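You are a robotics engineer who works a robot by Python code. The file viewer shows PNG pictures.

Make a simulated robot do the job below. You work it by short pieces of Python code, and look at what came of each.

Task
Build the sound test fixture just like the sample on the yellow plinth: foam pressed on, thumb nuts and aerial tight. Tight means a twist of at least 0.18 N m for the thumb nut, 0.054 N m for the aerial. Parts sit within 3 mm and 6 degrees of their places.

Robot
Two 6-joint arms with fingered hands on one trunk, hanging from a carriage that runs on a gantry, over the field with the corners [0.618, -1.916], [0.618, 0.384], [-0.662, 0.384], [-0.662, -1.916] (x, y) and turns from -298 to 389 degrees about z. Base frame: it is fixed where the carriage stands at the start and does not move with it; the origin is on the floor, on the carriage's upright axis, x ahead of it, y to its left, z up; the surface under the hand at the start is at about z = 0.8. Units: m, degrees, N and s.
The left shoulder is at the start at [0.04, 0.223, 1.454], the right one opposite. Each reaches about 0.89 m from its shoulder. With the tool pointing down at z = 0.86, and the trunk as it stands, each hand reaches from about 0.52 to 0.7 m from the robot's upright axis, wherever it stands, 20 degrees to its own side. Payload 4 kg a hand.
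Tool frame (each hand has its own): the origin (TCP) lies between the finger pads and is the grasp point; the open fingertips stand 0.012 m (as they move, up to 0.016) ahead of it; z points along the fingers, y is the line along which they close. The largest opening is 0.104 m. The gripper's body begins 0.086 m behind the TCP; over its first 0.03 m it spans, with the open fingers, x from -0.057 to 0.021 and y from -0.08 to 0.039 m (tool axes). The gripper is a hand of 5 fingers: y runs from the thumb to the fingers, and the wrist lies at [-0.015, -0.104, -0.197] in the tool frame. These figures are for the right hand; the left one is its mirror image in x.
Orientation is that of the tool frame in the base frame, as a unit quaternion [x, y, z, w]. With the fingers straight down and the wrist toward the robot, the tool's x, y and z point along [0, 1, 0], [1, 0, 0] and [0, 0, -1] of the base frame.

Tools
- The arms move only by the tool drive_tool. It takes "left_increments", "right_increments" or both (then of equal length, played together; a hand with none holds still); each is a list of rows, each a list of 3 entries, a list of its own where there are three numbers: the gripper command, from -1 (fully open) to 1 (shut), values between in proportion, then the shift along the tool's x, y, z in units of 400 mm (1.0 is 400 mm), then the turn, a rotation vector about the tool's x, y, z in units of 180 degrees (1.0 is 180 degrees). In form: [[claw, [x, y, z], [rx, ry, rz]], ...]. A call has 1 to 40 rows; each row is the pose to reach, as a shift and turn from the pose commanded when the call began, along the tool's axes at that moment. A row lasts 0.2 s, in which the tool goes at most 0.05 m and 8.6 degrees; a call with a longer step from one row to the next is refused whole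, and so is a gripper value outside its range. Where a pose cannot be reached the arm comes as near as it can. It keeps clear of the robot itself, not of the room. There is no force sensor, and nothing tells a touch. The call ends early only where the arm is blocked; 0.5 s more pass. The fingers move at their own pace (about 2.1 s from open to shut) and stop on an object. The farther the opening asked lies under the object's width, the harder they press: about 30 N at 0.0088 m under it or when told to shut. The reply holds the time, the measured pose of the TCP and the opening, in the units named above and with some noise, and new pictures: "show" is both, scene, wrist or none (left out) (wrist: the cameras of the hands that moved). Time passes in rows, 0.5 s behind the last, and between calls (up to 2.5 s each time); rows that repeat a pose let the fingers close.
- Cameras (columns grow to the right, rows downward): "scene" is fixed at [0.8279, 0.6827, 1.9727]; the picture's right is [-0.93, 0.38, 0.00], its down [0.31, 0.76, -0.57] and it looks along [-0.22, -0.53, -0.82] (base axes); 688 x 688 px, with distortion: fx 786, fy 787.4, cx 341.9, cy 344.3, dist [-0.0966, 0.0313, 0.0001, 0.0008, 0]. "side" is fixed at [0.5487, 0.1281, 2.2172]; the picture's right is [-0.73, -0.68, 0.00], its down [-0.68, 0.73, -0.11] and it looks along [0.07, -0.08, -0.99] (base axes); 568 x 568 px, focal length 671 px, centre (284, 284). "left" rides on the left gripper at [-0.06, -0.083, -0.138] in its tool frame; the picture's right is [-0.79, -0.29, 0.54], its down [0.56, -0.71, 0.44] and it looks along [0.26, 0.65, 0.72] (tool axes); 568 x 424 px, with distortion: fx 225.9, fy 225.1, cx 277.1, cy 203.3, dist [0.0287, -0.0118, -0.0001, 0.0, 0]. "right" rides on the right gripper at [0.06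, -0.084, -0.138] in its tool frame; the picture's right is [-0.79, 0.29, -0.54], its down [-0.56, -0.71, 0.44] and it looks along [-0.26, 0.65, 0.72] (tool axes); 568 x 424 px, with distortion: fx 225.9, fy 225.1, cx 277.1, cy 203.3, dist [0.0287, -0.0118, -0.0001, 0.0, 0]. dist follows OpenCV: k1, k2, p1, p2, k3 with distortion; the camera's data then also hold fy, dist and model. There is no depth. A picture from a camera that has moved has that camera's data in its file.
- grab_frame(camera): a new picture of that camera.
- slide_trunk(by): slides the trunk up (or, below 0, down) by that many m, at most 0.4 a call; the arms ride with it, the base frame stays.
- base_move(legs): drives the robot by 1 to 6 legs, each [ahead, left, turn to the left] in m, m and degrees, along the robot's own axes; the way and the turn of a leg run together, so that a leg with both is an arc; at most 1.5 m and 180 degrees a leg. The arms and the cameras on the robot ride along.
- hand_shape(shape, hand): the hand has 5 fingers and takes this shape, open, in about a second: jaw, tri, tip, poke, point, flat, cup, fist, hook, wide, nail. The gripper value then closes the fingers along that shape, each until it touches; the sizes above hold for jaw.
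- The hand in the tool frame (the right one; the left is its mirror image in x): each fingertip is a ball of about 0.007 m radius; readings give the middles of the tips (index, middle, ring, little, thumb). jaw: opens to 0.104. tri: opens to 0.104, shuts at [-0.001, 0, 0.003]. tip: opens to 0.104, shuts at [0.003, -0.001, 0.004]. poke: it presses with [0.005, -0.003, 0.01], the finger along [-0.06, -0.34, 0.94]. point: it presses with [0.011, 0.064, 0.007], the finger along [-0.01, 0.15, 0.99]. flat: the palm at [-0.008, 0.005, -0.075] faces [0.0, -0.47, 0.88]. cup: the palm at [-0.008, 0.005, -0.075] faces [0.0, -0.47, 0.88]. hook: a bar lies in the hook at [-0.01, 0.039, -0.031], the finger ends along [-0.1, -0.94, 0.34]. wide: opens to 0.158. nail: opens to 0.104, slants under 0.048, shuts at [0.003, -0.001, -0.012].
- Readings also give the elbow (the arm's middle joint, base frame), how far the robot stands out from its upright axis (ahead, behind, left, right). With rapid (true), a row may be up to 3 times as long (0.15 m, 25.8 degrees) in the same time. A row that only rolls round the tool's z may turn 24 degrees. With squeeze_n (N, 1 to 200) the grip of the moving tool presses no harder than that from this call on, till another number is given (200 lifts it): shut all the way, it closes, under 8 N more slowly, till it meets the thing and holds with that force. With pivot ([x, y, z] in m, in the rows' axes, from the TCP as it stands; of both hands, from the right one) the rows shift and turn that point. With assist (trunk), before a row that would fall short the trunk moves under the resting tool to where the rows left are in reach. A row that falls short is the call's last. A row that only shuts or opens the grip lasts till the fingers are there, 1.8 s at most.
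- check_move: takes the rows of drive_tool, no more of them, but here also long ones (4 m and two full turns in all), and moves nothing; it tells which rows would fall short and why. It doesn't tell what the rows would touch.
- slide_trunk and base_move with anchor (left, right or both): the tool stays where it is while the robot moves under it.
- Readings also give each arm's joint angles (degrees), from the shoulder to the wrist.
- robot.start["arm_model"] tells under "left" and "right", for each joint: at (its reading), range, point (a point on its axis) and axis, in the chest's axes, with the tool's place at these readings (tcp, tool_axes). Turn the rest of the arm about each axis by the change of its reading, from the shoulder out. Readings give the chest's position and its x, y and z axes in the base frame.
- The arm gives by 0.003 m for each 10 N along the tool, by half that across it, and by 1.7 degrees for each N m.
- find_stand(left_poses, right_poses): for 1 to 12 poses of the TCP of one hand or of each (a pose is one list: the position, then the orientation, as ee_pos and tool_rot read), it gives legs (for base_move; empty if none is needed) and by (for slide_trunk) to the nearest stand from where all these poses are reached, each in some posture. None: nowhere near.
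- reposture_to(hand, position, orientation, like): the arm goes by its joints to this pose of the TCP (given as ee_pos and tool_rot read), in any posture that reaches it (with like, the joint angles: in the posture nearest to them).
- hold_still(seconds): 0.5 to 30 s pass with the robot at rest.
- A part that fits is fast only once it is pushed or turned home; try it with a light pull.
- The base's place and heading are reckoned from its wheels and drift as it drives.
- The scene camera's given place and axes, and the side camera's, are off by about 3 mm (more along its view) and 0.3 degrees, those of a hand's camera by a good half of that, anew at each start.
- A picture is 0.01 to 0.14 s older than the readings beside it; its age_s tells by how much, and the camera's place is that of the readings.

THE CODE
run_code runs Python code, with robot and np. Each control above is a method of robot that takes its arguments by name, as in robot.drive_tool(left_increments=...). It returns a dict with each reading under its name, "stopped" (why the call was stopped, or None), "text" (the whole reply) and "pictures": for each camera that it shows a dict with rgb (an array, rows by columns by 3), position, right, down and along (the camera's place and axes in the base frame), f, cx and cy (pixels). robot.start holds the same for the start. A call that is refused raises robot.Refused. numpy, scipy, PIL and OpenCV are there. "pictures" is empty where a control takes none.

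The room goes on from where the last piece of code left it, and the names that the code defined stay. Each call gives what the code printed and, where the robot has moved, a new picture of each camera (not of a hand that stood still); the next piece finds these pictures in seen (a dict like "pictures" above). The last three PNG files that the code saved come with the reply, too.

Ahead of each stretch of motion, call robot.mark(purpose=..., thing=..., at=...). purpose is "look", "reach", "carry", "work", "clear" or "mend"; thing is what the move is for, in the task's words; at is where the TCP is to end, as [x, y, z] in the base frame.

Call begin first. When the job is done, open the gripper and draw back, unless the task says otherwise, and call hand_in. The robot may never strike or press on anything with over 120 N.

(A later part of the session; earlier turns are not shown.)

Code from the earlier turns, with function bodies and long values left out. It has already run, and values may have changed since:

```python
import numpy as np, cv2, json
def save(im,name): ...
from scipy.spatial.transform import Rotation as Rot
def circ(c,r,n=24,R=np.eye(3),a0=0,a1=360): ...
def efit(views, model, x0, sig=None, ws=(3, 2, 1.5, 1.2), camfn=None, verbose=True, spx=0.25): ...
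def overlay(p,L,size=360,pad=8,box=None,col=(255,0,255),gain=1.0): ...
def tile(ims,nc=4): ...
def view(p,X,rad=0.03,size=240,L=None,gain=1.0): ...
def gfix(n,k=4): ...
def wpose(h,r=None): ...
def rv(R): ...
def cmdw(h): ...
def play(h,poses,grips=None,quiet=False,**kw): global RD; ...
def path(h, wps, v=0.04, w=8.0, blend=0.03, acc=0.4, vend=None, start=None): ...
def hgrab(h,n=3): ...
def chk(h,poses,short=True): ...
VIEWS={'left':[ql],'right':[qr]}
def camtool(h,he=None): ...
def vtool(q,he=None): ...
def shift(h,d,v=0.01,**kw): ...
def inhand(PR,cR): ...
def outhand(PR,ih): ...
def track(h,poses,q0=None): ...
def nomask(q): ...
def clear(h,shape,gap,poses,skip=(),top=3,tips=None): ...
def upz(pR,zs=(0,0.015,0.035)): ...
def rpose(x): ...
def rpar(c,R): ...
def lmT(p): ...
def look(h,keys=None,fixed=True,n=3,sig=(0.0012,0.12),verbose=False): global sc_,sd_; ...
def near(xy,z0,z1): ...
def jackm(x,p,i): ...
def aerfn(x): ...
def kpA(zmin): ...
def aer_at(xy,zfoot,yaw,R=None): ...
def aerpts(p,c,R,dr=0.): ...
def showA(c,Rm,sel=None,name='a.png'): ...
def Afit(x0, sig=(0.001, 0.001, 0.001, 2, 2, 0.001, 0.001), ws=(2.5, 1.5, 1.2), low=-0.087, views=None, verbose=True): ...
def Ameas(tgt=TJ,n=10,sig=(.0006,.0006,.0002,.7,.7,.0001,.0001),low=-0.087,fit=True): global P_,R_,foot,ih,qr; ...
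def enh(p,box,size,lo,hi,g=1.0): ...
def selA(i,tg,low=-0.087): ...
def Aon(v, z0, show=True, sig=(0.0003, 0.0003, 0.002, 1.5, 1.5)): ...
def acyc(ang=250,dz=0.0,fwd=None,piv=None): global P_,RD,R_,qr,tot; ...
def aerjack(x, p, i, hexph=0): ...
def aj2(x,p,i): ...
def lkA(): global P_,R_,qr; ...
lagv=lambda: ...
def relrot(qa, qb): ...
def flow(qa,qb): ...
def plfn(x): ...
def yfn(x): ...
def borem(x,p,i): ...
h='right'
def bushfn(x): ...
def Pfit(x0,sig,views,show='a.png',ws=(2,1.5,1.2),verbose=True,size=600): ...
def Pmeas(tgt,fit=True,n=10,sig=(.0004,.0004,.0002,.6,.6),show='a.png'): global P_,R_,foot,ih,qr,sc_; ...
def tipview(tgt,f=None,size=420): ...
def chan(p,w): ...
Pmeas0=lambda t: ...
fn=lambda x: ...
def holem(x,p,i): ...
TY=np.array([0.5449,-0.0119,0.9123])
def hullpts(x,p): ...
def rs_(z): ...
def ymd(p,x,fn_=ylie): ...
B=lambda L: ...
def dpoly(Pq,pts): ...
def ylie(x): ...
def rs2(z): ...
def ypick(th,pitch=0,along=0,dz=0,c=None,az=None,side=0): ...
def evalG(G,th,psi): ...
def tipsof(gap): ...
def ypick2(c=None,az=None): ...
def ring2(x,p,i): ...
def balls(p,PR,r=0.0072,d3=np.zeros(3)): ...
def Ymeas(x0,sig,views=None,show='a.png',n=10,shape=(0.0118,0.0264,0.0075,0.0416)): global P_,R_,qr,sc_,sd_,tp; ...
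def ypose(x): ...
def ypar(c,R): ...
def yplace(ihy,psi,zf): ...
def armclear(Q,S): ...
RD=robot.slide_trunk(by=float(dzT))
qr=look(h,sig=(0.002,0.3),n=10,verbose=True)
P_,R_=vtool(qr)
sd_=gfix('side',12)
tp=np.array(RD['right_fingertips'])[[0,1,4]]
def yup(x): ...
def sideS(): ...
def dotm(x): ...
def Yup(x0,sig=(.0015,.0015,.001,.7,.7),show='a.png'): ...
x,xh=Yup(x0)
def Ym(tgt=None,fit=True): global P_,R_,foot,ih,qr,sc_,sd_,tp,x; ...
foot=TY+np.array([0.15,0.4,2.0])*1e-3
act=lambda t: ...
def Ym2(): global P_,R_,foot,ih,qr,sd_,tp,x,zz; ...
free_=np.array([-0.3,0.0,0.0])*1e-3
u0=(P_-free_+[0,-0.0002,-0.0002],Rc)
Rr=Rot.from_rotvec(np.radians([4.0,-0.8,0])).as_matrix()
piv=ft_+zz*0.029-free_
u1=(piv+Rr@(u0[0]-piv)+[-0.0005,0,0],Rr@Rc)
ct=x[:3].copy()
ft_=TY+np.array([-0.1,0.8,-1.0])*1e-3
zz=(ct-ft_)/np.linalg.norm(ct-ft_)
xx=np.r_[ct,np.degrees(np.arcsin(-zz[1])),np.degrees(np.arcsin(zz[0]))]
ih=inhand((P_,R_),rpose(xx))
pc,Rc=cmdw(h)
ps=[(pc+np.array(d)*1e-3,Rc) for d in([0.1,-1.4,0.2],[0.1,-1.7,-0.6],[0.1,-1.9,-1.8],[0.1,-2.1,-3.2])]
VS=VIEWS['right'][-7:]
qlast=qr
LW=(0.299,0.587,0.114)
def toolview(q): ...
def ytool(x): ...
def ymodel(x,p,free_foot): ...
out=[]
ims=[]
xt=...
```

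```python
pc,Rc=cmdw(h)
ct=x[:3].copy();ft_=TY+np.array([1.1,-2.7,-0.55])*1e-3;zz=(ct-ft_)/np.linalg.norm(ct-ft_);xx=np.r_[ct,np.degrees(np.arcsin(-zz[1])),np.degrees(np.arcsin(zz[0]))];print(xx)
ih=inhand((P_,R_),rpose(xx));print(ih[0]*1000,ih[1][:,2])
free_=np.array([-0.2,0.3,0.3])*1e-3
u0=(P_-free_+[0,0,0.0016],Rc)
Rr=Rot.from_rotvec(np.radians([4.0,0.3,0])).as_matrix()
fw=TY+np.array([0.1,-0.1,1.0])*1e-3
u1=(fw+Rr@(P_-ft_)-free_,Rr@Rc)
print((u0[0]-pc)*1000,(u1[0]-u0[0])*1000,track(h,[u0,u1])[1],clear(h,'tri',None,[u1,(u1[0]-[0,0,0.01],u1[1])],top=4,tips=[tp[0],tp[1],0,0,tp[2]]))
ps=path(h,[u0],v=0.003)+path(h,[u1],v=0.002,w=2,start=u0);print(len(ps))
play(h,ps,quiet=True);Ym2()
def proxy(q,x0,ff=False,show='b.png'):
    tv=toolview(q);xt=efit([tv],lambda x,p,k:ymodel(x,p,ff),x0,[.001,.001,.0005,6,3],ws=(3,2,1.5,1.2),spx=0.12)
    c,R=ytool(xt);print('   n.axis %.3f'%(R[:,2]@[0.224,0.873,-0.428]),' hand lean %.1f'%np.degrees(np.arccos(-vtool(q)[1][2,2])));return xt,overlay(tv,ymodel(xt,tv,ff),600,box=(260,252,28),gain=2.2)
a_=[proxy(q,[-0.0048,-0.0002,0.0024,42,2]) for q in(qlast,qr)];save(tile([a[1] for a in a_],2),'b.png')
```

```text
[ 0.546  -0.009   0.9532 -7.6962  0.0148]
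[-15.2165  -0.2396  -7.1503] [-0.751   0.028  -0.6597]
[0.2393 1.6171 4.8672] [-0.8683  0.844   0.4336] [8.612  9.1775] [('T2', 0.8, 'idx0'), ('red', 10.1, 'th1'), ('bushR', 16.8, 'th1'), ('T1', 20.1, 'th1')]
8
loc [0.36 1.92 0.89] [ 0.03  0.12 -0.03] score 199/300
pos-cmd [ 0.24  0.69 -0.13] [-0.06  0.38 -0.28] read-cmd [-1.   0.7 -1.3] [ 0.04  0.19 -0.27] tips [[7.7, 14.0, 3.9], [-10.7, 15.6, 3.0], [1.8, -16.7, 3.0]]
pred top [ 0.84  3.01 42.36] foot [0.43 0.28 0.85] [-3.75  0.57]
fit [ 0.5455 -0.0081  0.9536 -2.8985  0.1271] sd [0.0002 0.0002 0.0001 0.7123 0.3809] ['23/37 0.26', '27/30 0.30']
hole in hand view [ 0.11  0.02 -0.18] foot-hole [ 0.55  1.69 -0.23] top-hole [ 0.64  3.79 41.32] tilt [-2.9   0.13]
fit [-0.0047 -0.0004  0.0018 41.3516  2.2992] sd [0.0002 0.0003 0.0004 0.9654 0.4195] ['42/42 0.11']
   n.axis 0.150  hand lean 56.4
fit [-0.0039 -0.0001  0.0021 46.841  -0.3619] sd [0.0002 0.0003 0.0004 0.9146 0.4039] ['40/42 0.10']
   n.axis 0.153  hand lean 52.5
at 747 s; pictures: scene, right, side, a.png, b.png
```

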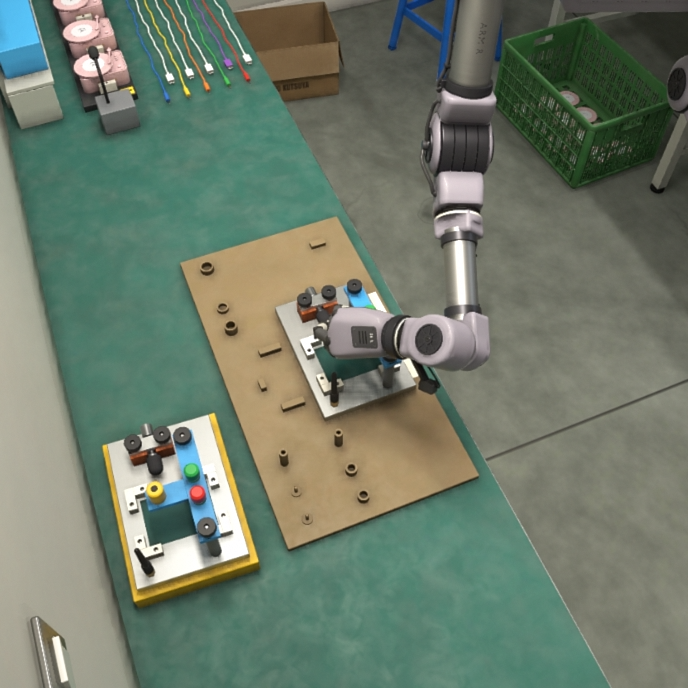

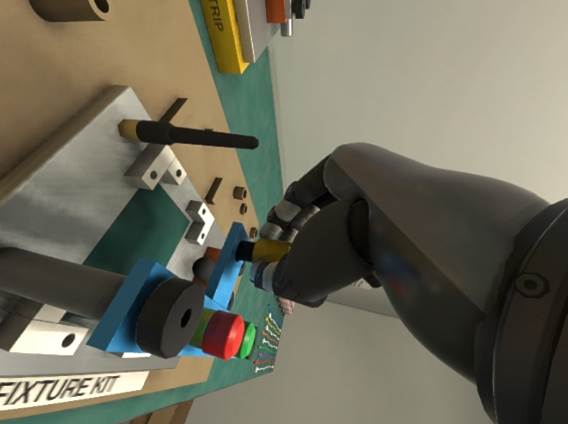

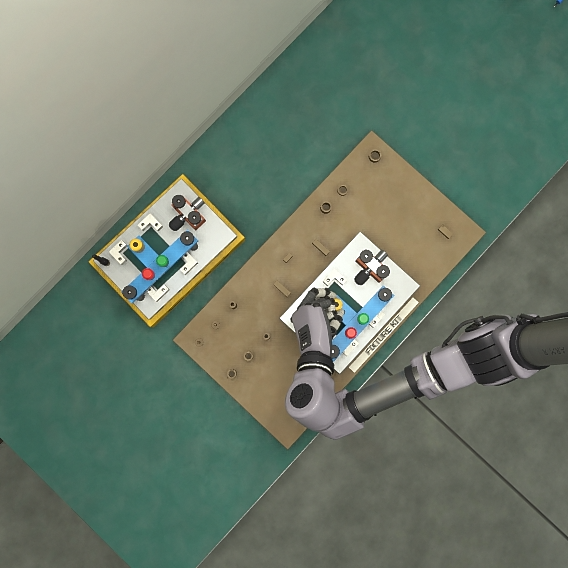

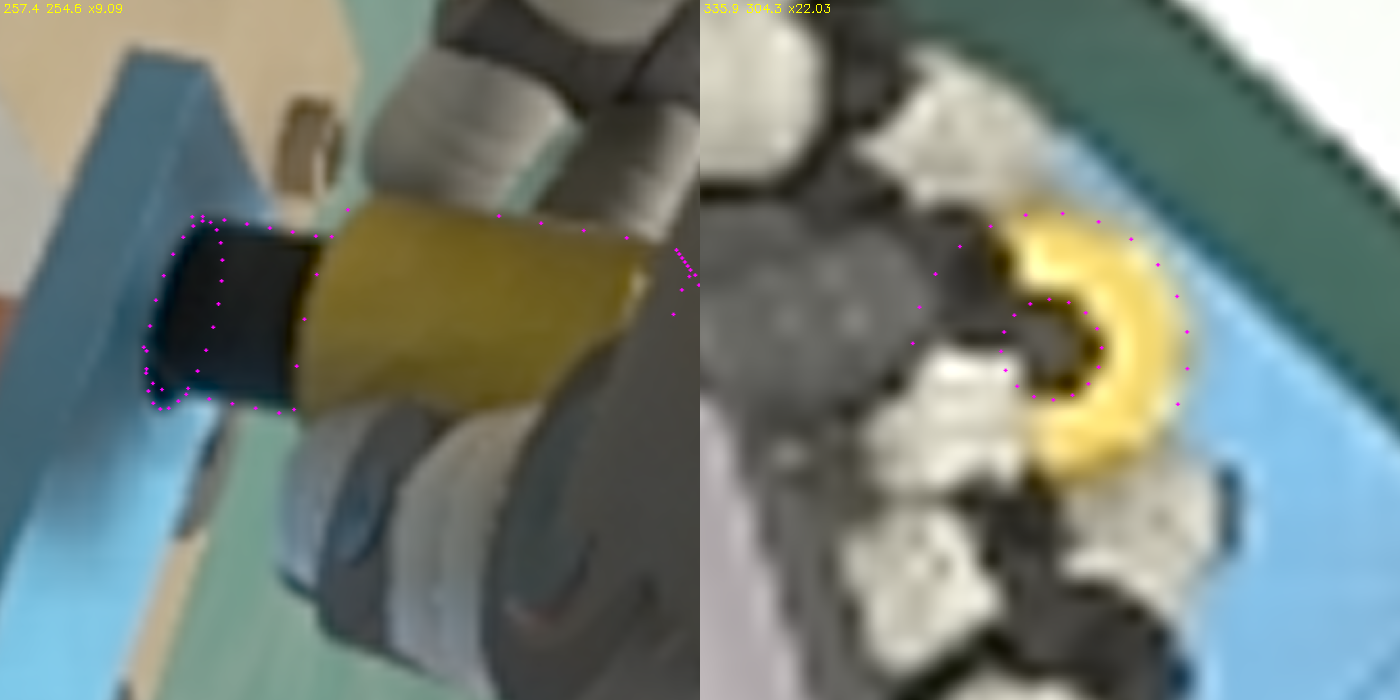

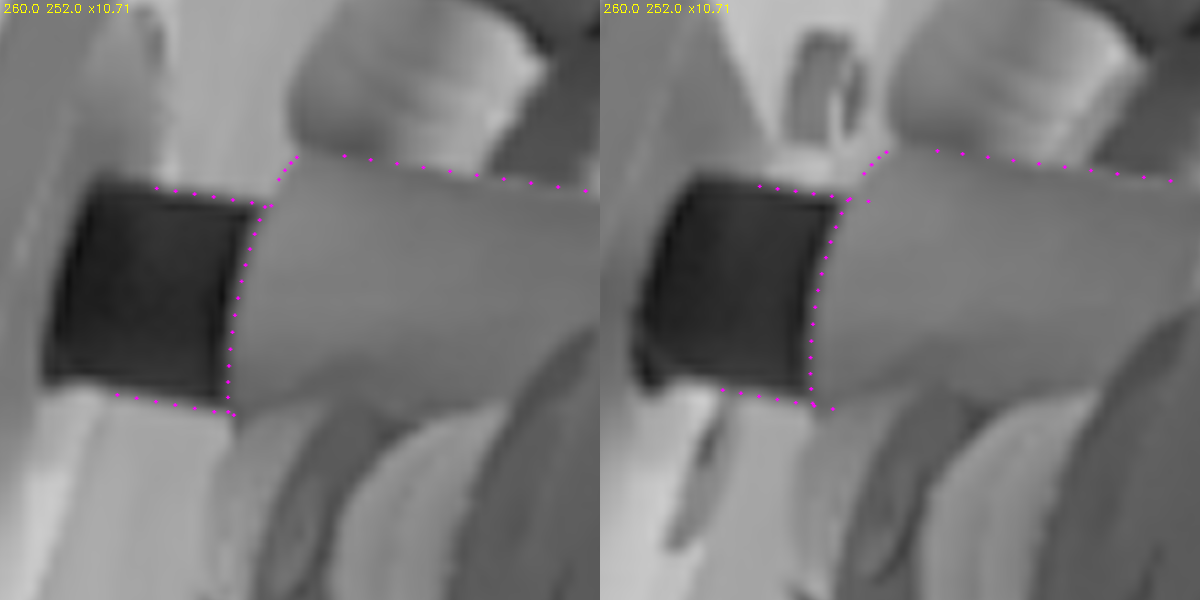

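```python
qb=hgrab(h,40)
for k in('position','right','down','along'): qb[k]=qr[k]
def dark(q,X,L=None,size=520,top=70):
    q2=dict(q,f32=np.clip(q['f32']/top*255,0,255));return view(q2,X,0.014,size,L,1.2)
def darkL(q,X,L=None,size=520,lo=5,top=55):
    q2=chan(q,LW);q2['f32']=np.clip((q2['f32']-lo)/(top-lo)*255,0,255);return view(q2,X,0.014,size,L,1.0)
Xc=TY+[0,0,0.003]
save(tile([dark(qb,Xc),darkL(qb,Xc),darkL(qb,Xc,[circ(TY+[0.0001,0,-0.00018],0.0082,40)]),dark(qlast,Xc),darkL(qlast,Xc),darkL(VS[2],Xc)],3),'a.png')
print(qr['position'],np.degrees(np.arctan2((qr['position']-TY)[2],np.linalg.norm((qr['position']-TY)[:2]))))
```

```text
[0.487  0.1534 0.973 ] 19.11528846873403
at 747 s; pictures: a.png
```

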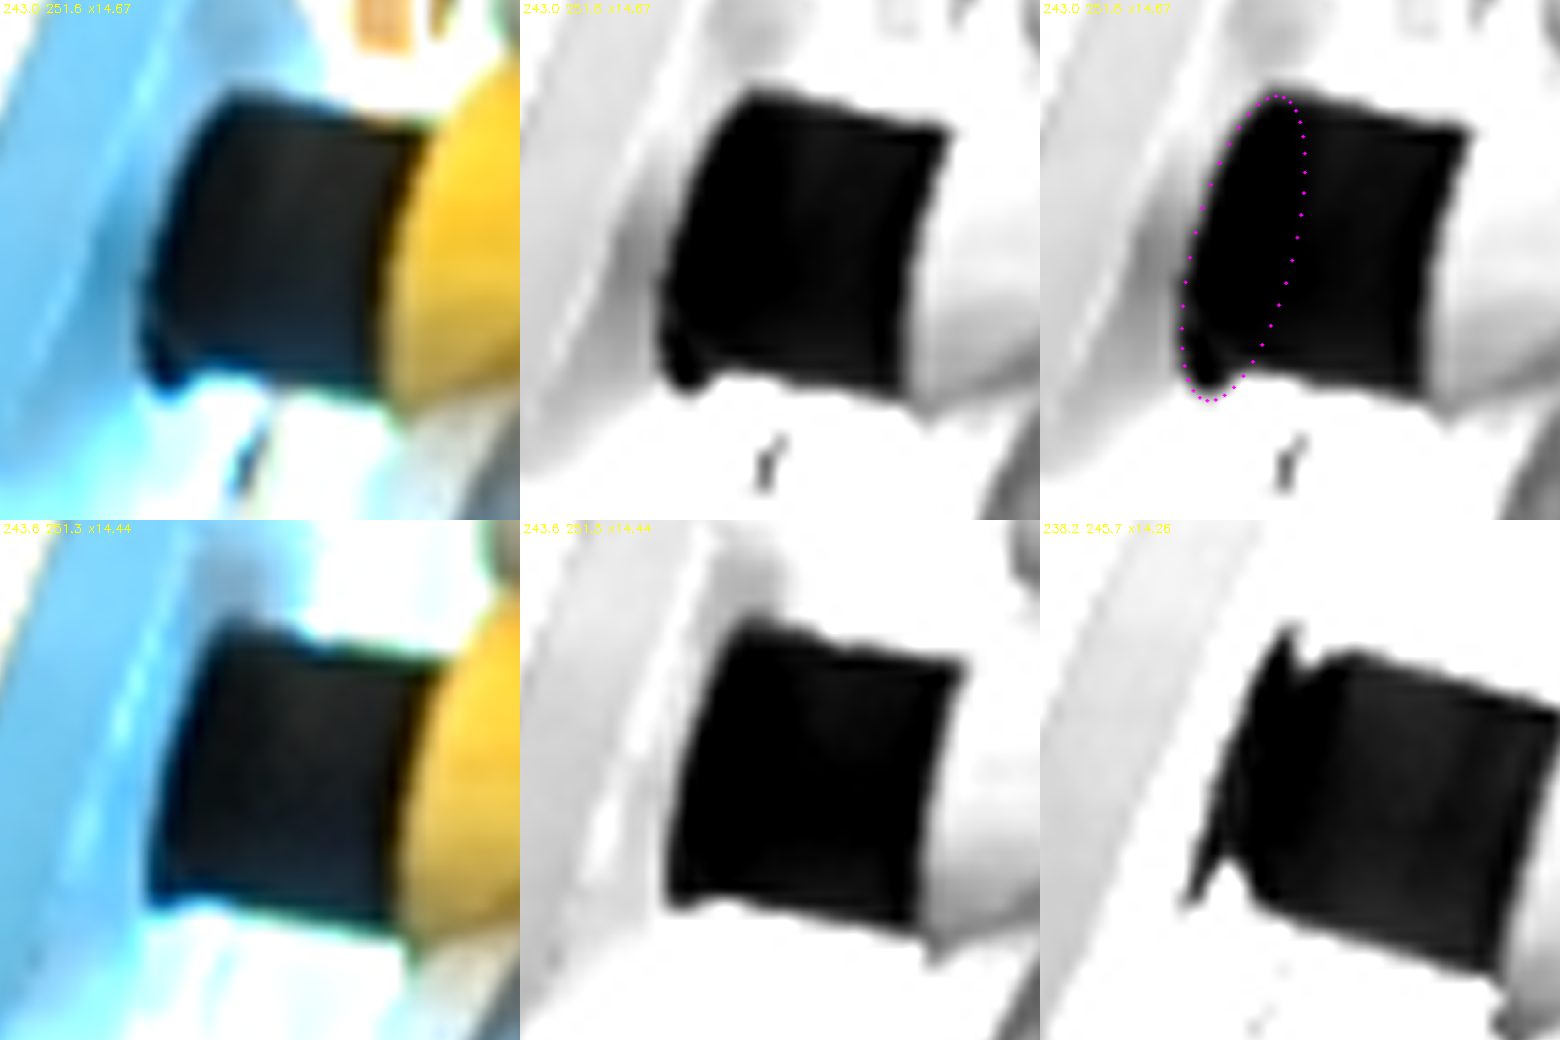

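```python
def lateral_fix(x_fit,tilt_y):
    # slide the fitted foot along the hand camera's line of sight until the piece has this lean in y
    c,R=rpose(x_fit);f=c+R@[0,0,-0.0416];los=f-qr['position'];los/=np.linalg.norm(los)
    want=c[1]+0.0416*np.sin(np.radians(tilt_y));f2=f+los*(want-f[1])/los[1];z=(c-f2)/np.linalg.norm(c-f2);return c,z
xf_=x.copy();xf_[1]-=0.0003
ct,zz=lateral_fix(xf_,-8.5);ct=ct+[0,0,0.0004];xx=np.r_[ct,np.degrees(np.arcsin(-zz[1])),np.degrees(np.arcsin(zz[0]))];ft_=ct-zz*0.0416;print(xx,(ft_-TY)*1000)
ih=inhand((P_,R_),rpose(xx));print(ih[0]*1000,ih[1][:,2])
pc,Rc=cmdw(h);free_=P_-pc
Rr=Rot.from_rotvec(np.radians([9.0,-xx[4]*0.8,0])).as_matrix()
LOS=np.array([0.325,-0.946,0]);fw=TY+np.array([0.1,0,0.9])*1e-3-LOS*0.0008
u1=(fw+Rr@(P_-ft_)-free_,Rr@Rc)
tpsH=[tp[0],tp[1],0,0,tp[2]]
print((u1[0]-pc)*1000,track(h,[u1,(u1[0]-[0,0,0.01],u1[1])]),clear(h,'tri',None,[(u1[0]+free_-[0,0,0.009],u1[1])],top=4,tips=tpsH))
ps=path(h,[u1],v=0.002,w=3);t=chk(h,ps);print(len(ps),t);assert t.startswith('every')
play(h,ps,quiet=True)
def Ym3(x0=(-0.004,-0.0002,0.0022,46,1)):
    global qr,P_,R_,sd_,tp,foot,xt
    qr=look(h,sig=(0.002,0.3),n=14,verbose=True);P_,R_=vtool(qr);sd_=gfix('side',10);tp=np.array(RD['right_fingertips'])[[0,1,4]]
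    print('pos-cmd',((P_-cmdw(h)[0])*1000).round(2),rv(R_@cmdw(h)[1].T).round(2),'read-cmd',((wpose(h)[0]-cmdw(h)[0])*1000).round(1),'tips',(tp*1000).round(1).tolist())
    c,R=outhand((P_,R_),ih);foot=c+R@[0,0,-0.0416];print('pred top',((c-TY)*1000).round(2),'foot',((foot-TY)*1000).round(2),rpar(c,R)[3:].round(2))
    xt,im=proxy(qr,x0)
    save(tile([im,view(qr,TY+[0,0,0.008],0.02,600,ymd(qr,rpar(c,R),yup)+[circ(TY,0.0082,30)],1.8),view(sideS(),c,0.03,600,[dotm(rpar(c,R)),circ(c,0.0118,20)],1.2)],3),'a.png')
Ym3()
```

```text
[ 0.5455 -0.0084  0.954  -8.1246 -1.7784] [ 1.9295 -2.3853  0.5581]
[-14.4408  -0.5323  -7.1215] [-0.7038 -0.0242 -0.71  ]
[-1.4445 -0.9381  1.3992] (array([[   2.8136,    5.3971,    0.    ,   71.6168,  -40.1835, -104.3235,   63.18  ],
       [   3.2673,    5.2327,    0.    ,   69.2304,  -40.0484, -102.854 ,   64.4746]]), array([10.6765, 12.146 ])) [('T2', 2.8, 'idx0'), ('red', 10.6, 'th1'), ('bushR', 19.9, 'th1'), ('T1', 21.3, 'th0')]
5 every row is in reach
right fingertips at the last pose, as now bent (base frame): [[0.559, -0.008, 0.932], [0.558, -0.019, 0.944], [0.546, 0.018, 1.006], [0.542, 0.01, 1.02], [0.528, -0.007, 0.937]]
loc [1.66 2.45 1.49] [-0.14  0.14 -0.1 ] score 204/314
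pos-cmd [0.14 0.79 1.  ] [ 0.05  0.27 -0.22] read-cmd [-1.  -0.6  1.7] tips [[7.1, 14.4, 4.1], [-10.6, 15.5, 3.8], [1.8, -16.7, 3.0]]
pred top [-0.56  0.19 43.62] foot [-0.19  0.9   2.03] [ 0.99 -0.51]
fit [-0.0038  0.0004  0.002  42.8283 -0.9557] sd [0.0002 0.0003 0.0005 0.8857 0.4677] ['38/42 0.09']
   n.axis 0.112  hand lean 43.7
at 749 s; pictures: scene, right, side, a.png
```

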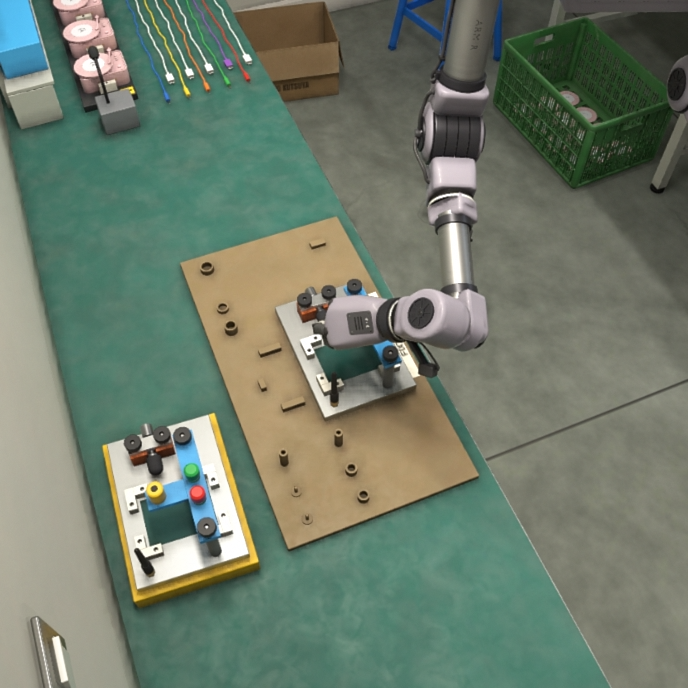

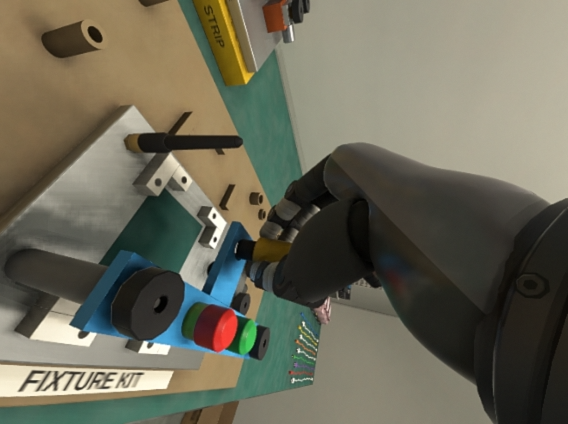

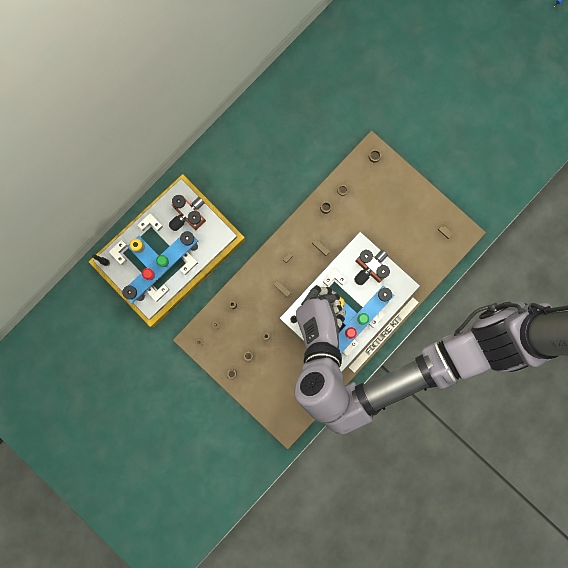

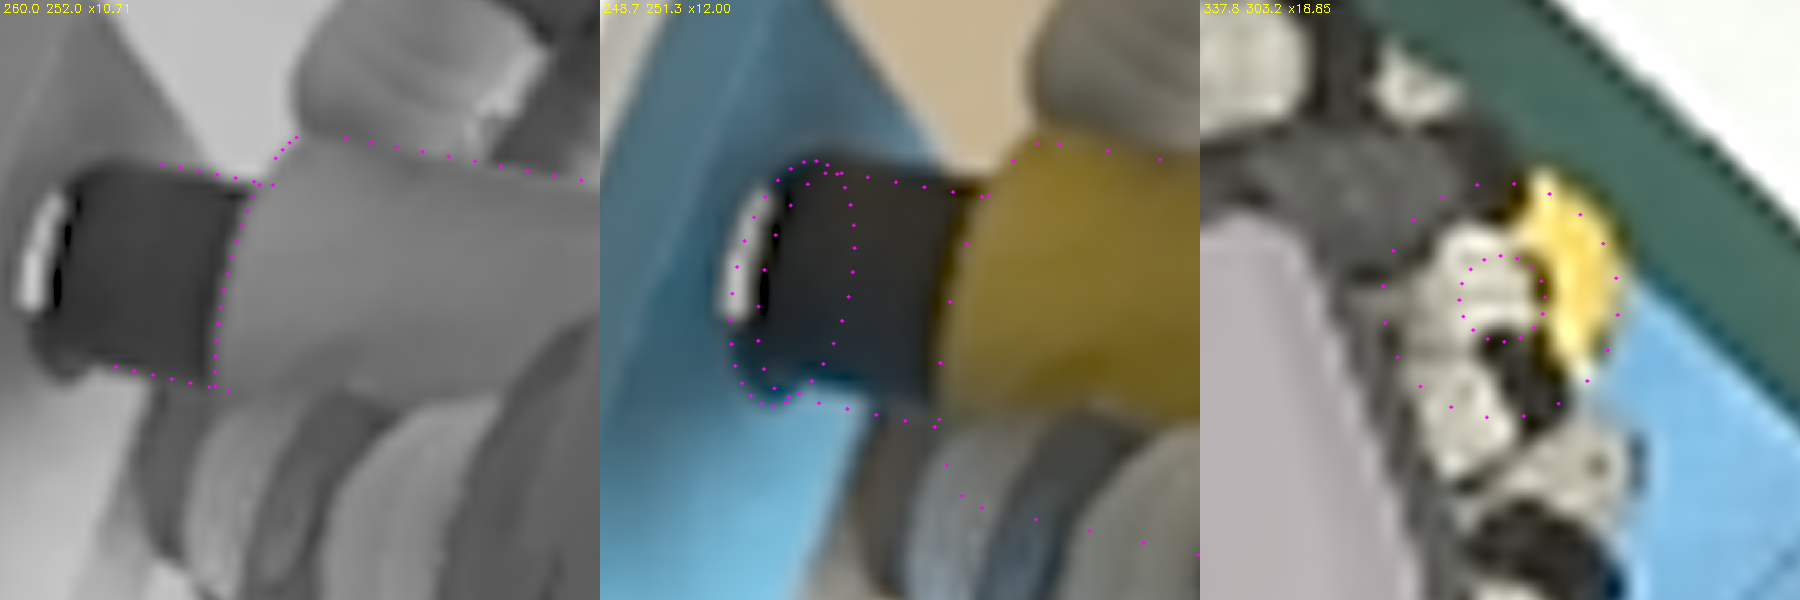

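```python
xt,im=proxy(qr,xt,ff=True)
ihn=ytool(xt);c,R=outhand((P_,R_),ihn);f=c+R@[0,0,-0.0416];print('top',(c-TY)*1000,'foot',(f-TY)*1000,rpar(c,R)[3:])
ql=chan(qr,LW)
def holearc(x,p,i):
    d=qr['position']-TY;a0=np.degrees(np.arctan2(d[1],d[0]));return [circ(x[:3],x[3],22,np.eye(3),a0-65,a0+115)]
xh=efit([nomask(qr)],holearc,np.r_[TY,0.0082],[.001,.0003,.001,.0002],ws=(1.5,1.2));print((xh[:3]-TY)*1000)
los=(TY-qr['position']);los/=np.linalg.norm(los);lat=np.cross(los,[0,0,1.]);lat/=np.linalg.norm(lat);upv=np.cross(lat,los);print(los,lat)
print('foot-hole: lateral %.2f  image-up %.2f  along sight %.2f'%tuple(np.array([lat,upv,los])@(f-xh[:3])*1000))
save(tile([im,view(qr,TY+[0,0,0.004],0.016,600,holearc(xh,qr,0),2.0),view(qr,TY+[0,0,0.004],0.016,600,None,2.0)],3),'a.png')
for i,q in enumerate(VIEWS['right'][-9:]):
    print(i,np.array(q['raw']['position']).round(4))
```

```text
fit [-0.0034  0.      0.0017 39.8021  0.8486] sd [0.0001 0.0003 0.0005 0.2957 0.276 ] ['47/52 0.12']
   n.axis 0.115  hand lean 43.7
top [ 0.232   0.4175 43.4914] foot [-0.3917  5.2833  2.1816] [6.717  0.8591]
fit [ 0.545  -0.0119  0.913   0.0081] sd [0.0002 0.0003 0.0002 0.0002] ['20/22 0.31']
[ 0.1387 -0.0447  0.737 ]
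[ 0.308  -0.8268 -0.4706] [-0.9371 -0.3491  0.    ]
foot-hole: lateral -1.36  image-up -1.16  along sight -5.25
0 [ 0.7022 -0.1892  0.9749]
1 [0.4822 0.152  0.9531]
2 [0.4844 0.1534 0.944 ]
3 [0.4852 0.1557 0.9391]
4 [0.4852 0.1531 0.9483]
5 [0.4851 0.1531 0.9603]
6 [0.485  0.1532 0.9593]
7 [0.4852 0.1506 0.9731]
8 [0.4834 0.1415 1.001 ]
at 749 s; pictures: a.png
```

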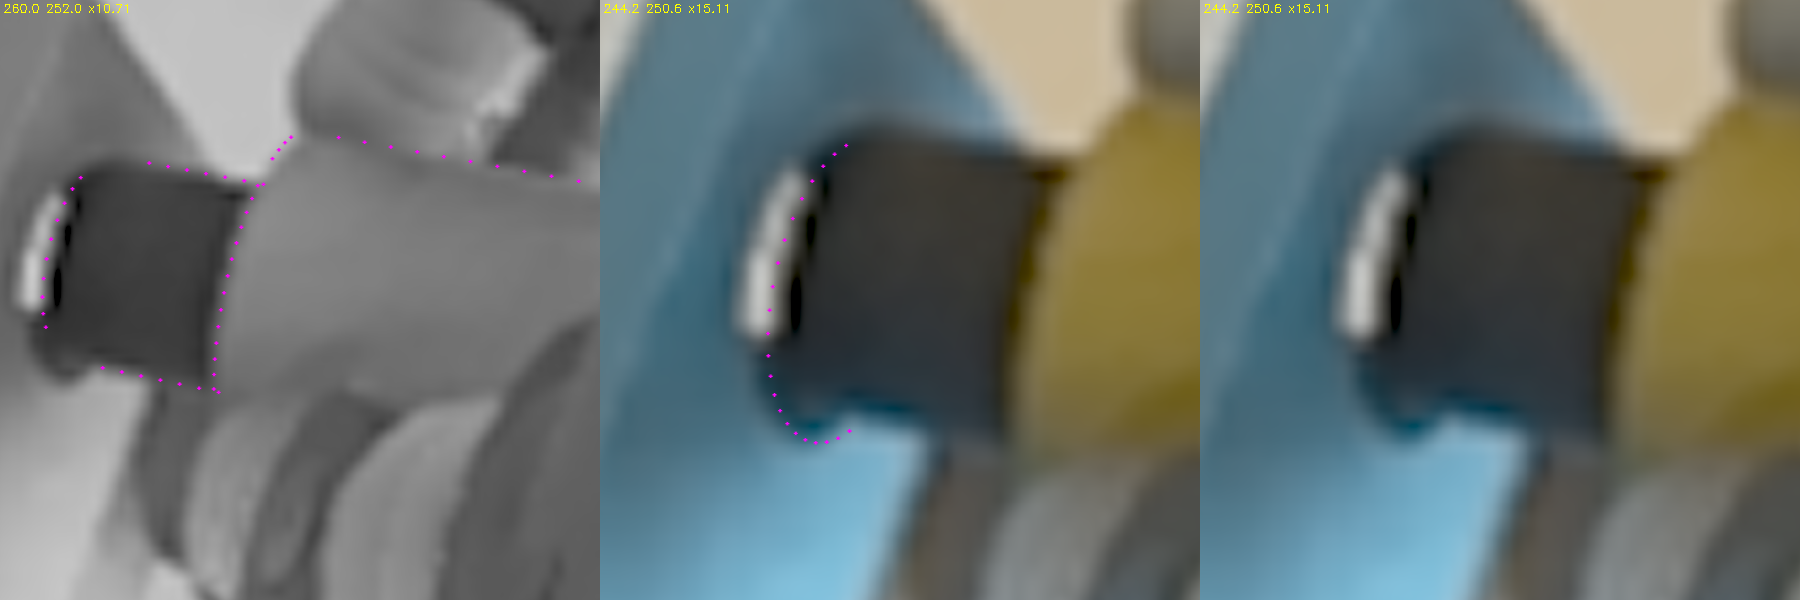

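```python
xq=xt.copy();xq[3]=42.6;xq[4]=np.degrees(np.arctan((0.115+0.224*np.cos(np.radians(42.6))-0.428*np.sin(np.radians(42.6)))/0.873));xq[:3]=[-0.0037,0.0002,0.002]
ih=ytool(xq);c,R=outhand((P_,R_),ih);f=c+R@[0,0,-0.0416];print(xq,'top',(c-TY)*1000,'foot',(f-TY)*1000,rpar(c,R)[3:])
shift(h,[-0.0004,-0.0030,-0.0012],v=0.002,quiet=True)
Ym3(xt)
def latnow(xt):
    c,R=outhand((P_,R_),ytool(xt));f=c+R@[0,0,-0.0416];los=(TY-qr['position']);los/=np.linalg.norm(los);lat=np.cross(los,[0,0,1.]);lat/=np.linalg.norm(lat)
    print('lateral (to -x) %.2f'%(lat@(f-TY)*1000),'foot by this fit',((f-TY)*1000).round(2))
latnow(xt)
save(tile([view(qr,TY+[0,0,0.004],0.016,600,[circ(TY,0.0082,30)],2.0),view(qr,TY+[0,0,0.004],0.016,600,None,2.0)],2),'b.png')
```

```text
[-0.0037  0.0002  0.002  42.6    -0.6443] top [ 0.0926  0.6533 43.5645] foot [0.2254 3.3542 2.0525] [ 3.7226 -0.1829]
loc [2.01 1.85 0.61] [-0.09  0.25 -0.11] score 205/314
pos-cmd [0.54 1.37 0.81] [ 0.06  0.34 -0.25] read-cmd [-0.1  0.4 -0.2] tips [[7.1, 14.4, 4.1], [-10.6, 15.5, 3.8], [1.8, -16.7, 3.0]]
pred top [ 0.11 -1.77 42.17] foot [0.19 0.94 0.66] [ 3.74 -0.11]
fit [-0.0038 -0.0004  0.0015 42.045  -0.9212] sd [0.0002 0.0003 0.0005 0.8595 0.4285] ['39/42 0.07']
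   n.axis 0.106  hand lean 43.7
lateral (to -x) -0.41 foot by this fit [-0.14  1.52  1.08]
at 750 s; pictures: scene, side, a.png, b.png
```

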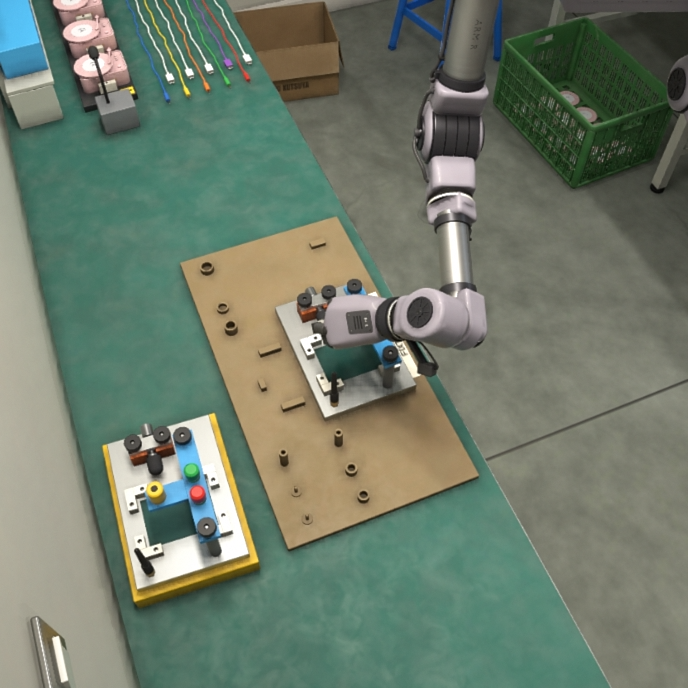

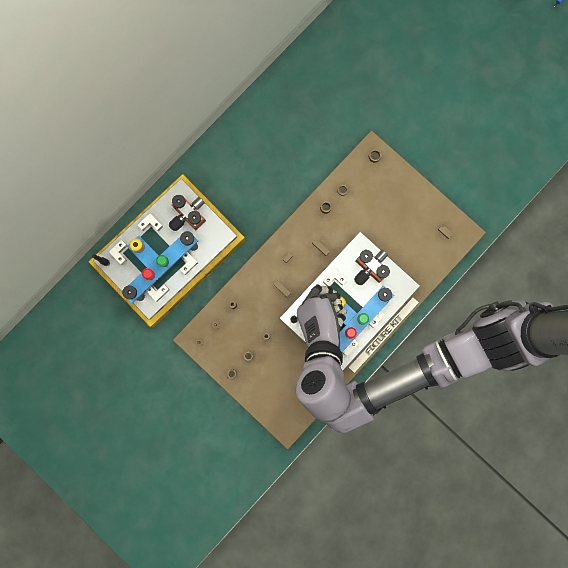

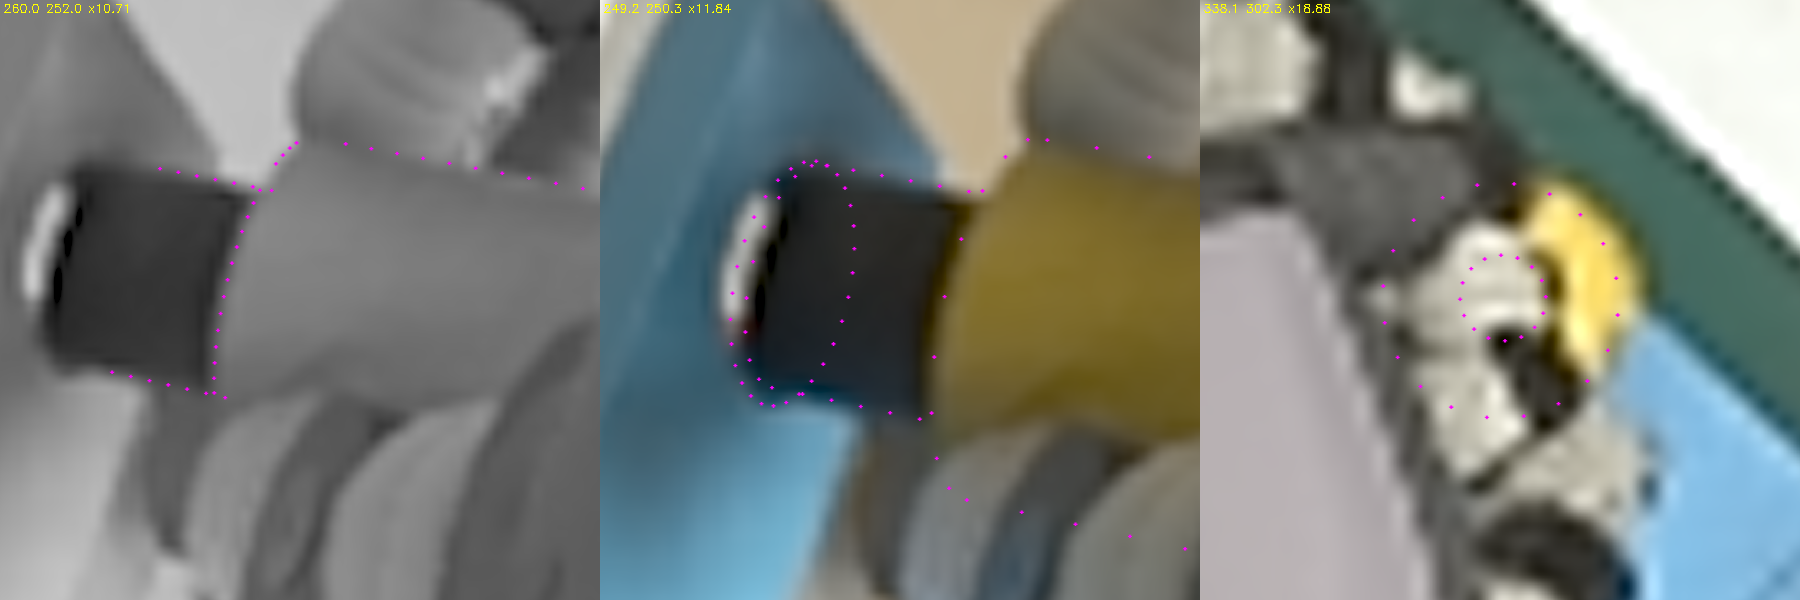

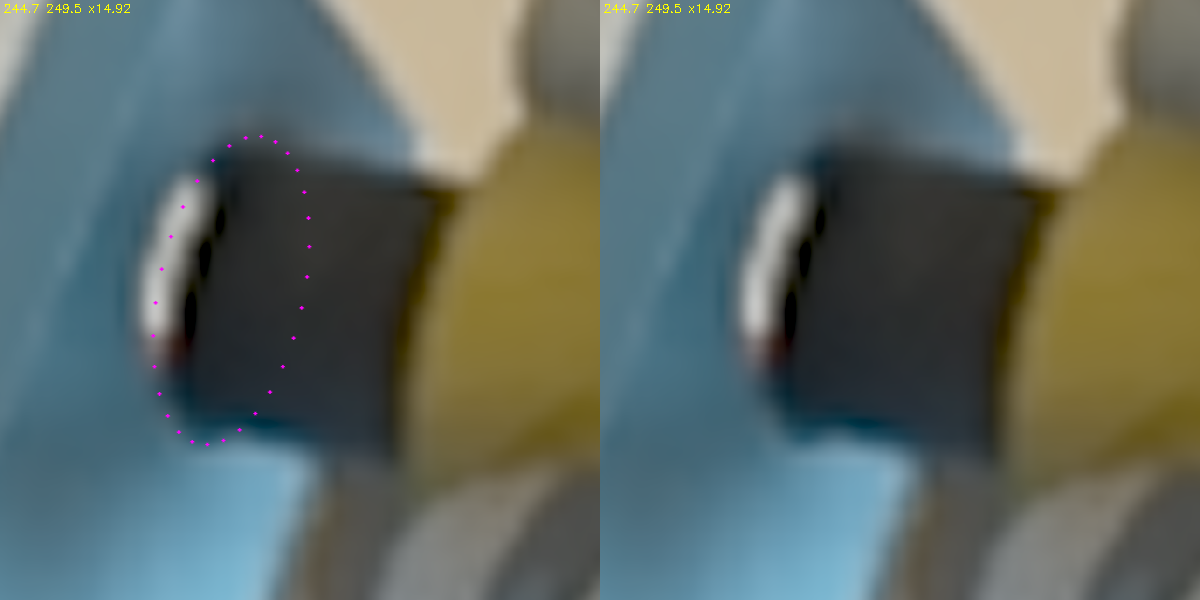

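```python
shift(h,[-0.0001,-0.0002,-0.004],v=0.002,quiet=True)
Ym3(xt);latnow(xt)
```

```text
loc [0.67 1.53 2.01] [-0.05  0.22 -0.17] score 192/292
pos-cmd [0.78 1.04 0.81] [ 0.06  0.34 -0.26] read-cmd [ 0.3 -0.  -0.3] tips [[7.3, 13.3, 4.5], [-10.6, 15.5, 3.8], [-0.1, -16.6, 3.0]]
pred top [ 0.25 -2.29 38.17] foot [ 0.33  0.42 -3.34] [ 3.74 -0.11]
fit [-0.0039 -0.0006  0.0012 41.4709  0.3846] sd [0.0002 0.0003 0.0004 0.9389 0.4203] ['40/42 0.12']
   n.axis 0.121  hand lean 43.7
lateral (to -x) 0.23 foot by this fit [-0.83  1.56 -2.52]
at 751 s; pictures: scene, right, side, a.png
```

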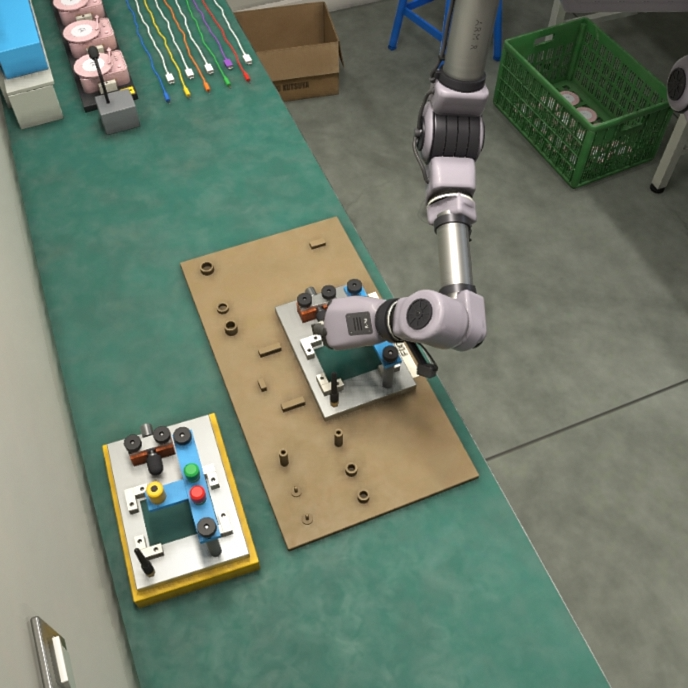

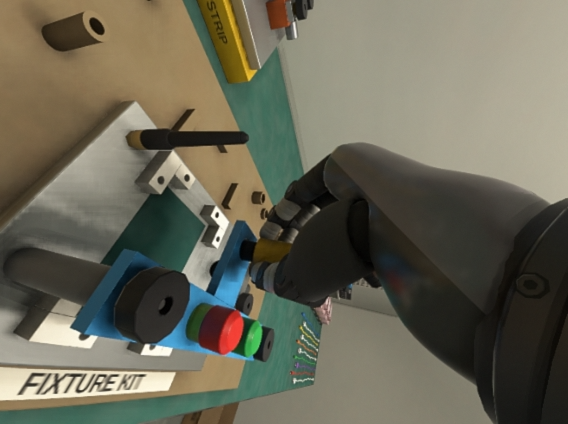

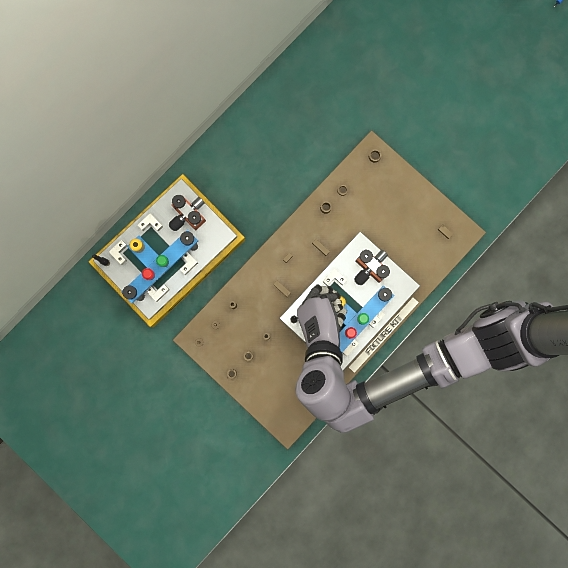

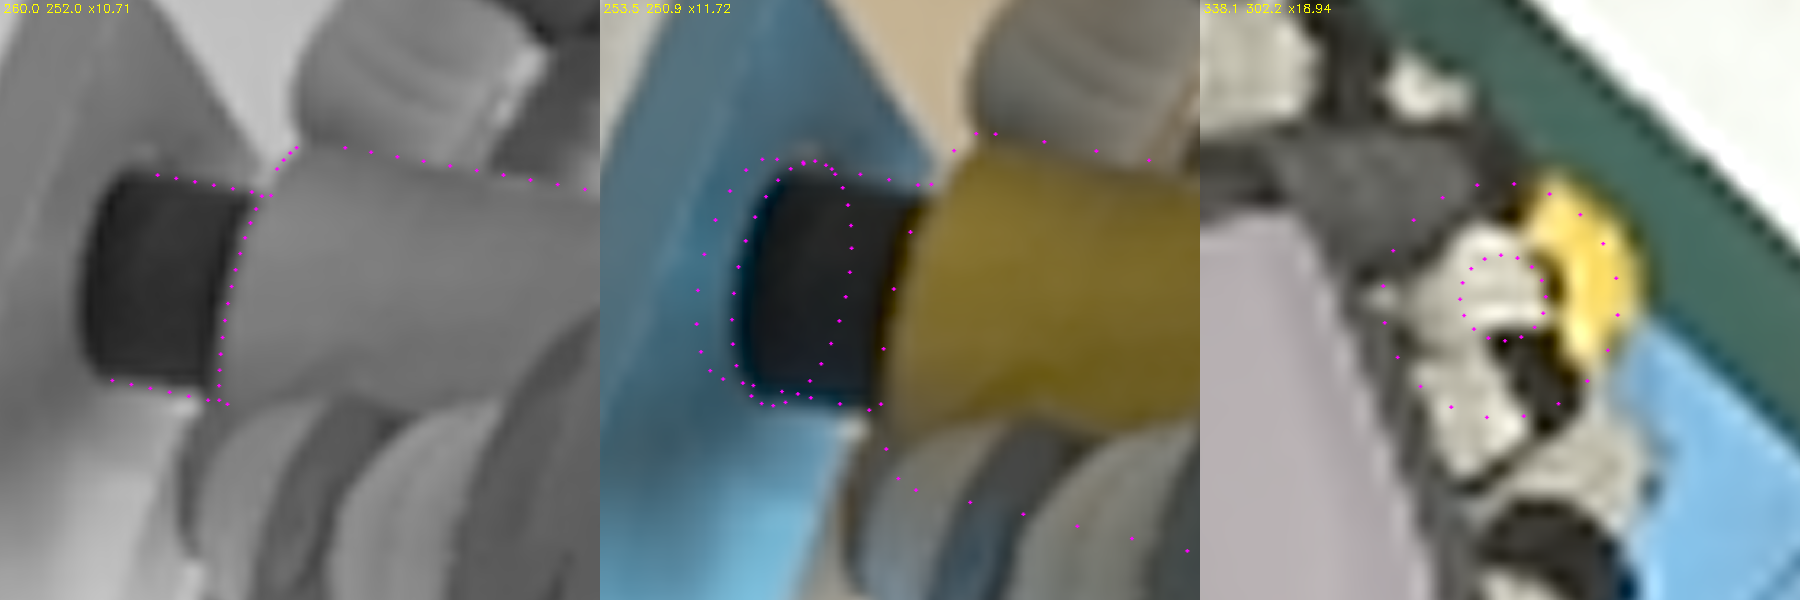

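```python
tpsH=[tp[0],tp[1],0,0,tp[2]];d=np.array([0.0,0.0011,-0.007])
print(clear(h,'tri',None,[(P_+d,R_)],top=4,tips=tpsH),clear(h,'tri',None,upz((P_+d,R_)),top=4,tips=tipsof(0.030)))
shift(h,d,v=0.003,quiet=True)
Ym3(xt);latnow(xt);print(RD['right_joint angles'])
```

```text
[('T2', 0.7, 'idx0'), ('red', 10.3, 'th1'), ('bushR', 18.7, 'th1'), ('T1', 20.3, 'th0')] [('T2', 2.3, 'idx0'), ('red', 6.5, 'th1'), ('T1', 15.7, 'th0'), ('bushR', 16.1, 'th1')]
loc [2.   1.01 1.  ] [-0.1   0.2  -0.14] score 183/280
pos-cmd [0.43 1.72 0.28] [ 0.14  0.26 -0.24] read-cmd [ 0.   1.3 -0.9] tips [[5.8, 11.2, 4.3], [-10.6, 14.5, 3.5], [1.3, -11.9, 2.3]]
pred top [-0.12 -0.53 30.64] foot [  0.01   2.23 -10.87] [ 3.81 -0.19]
fit [-0.0052 -0.0012  0.0012 43.1793  1.9599] sd [0.0003 0.0003 0.0005 1.9107 1.214 ] ['25/42 0.12']
   n.axis 0.159  hand lean 43.6
lateral (to -x) 1.82 foot by this fit [-2.66  1.89 -9.2 ]
[3.1, 5.4, 0.0, 68.9, -39.6, -102.4, 65.0]
at 752 s; pictures: scene, right, side, a.png
```

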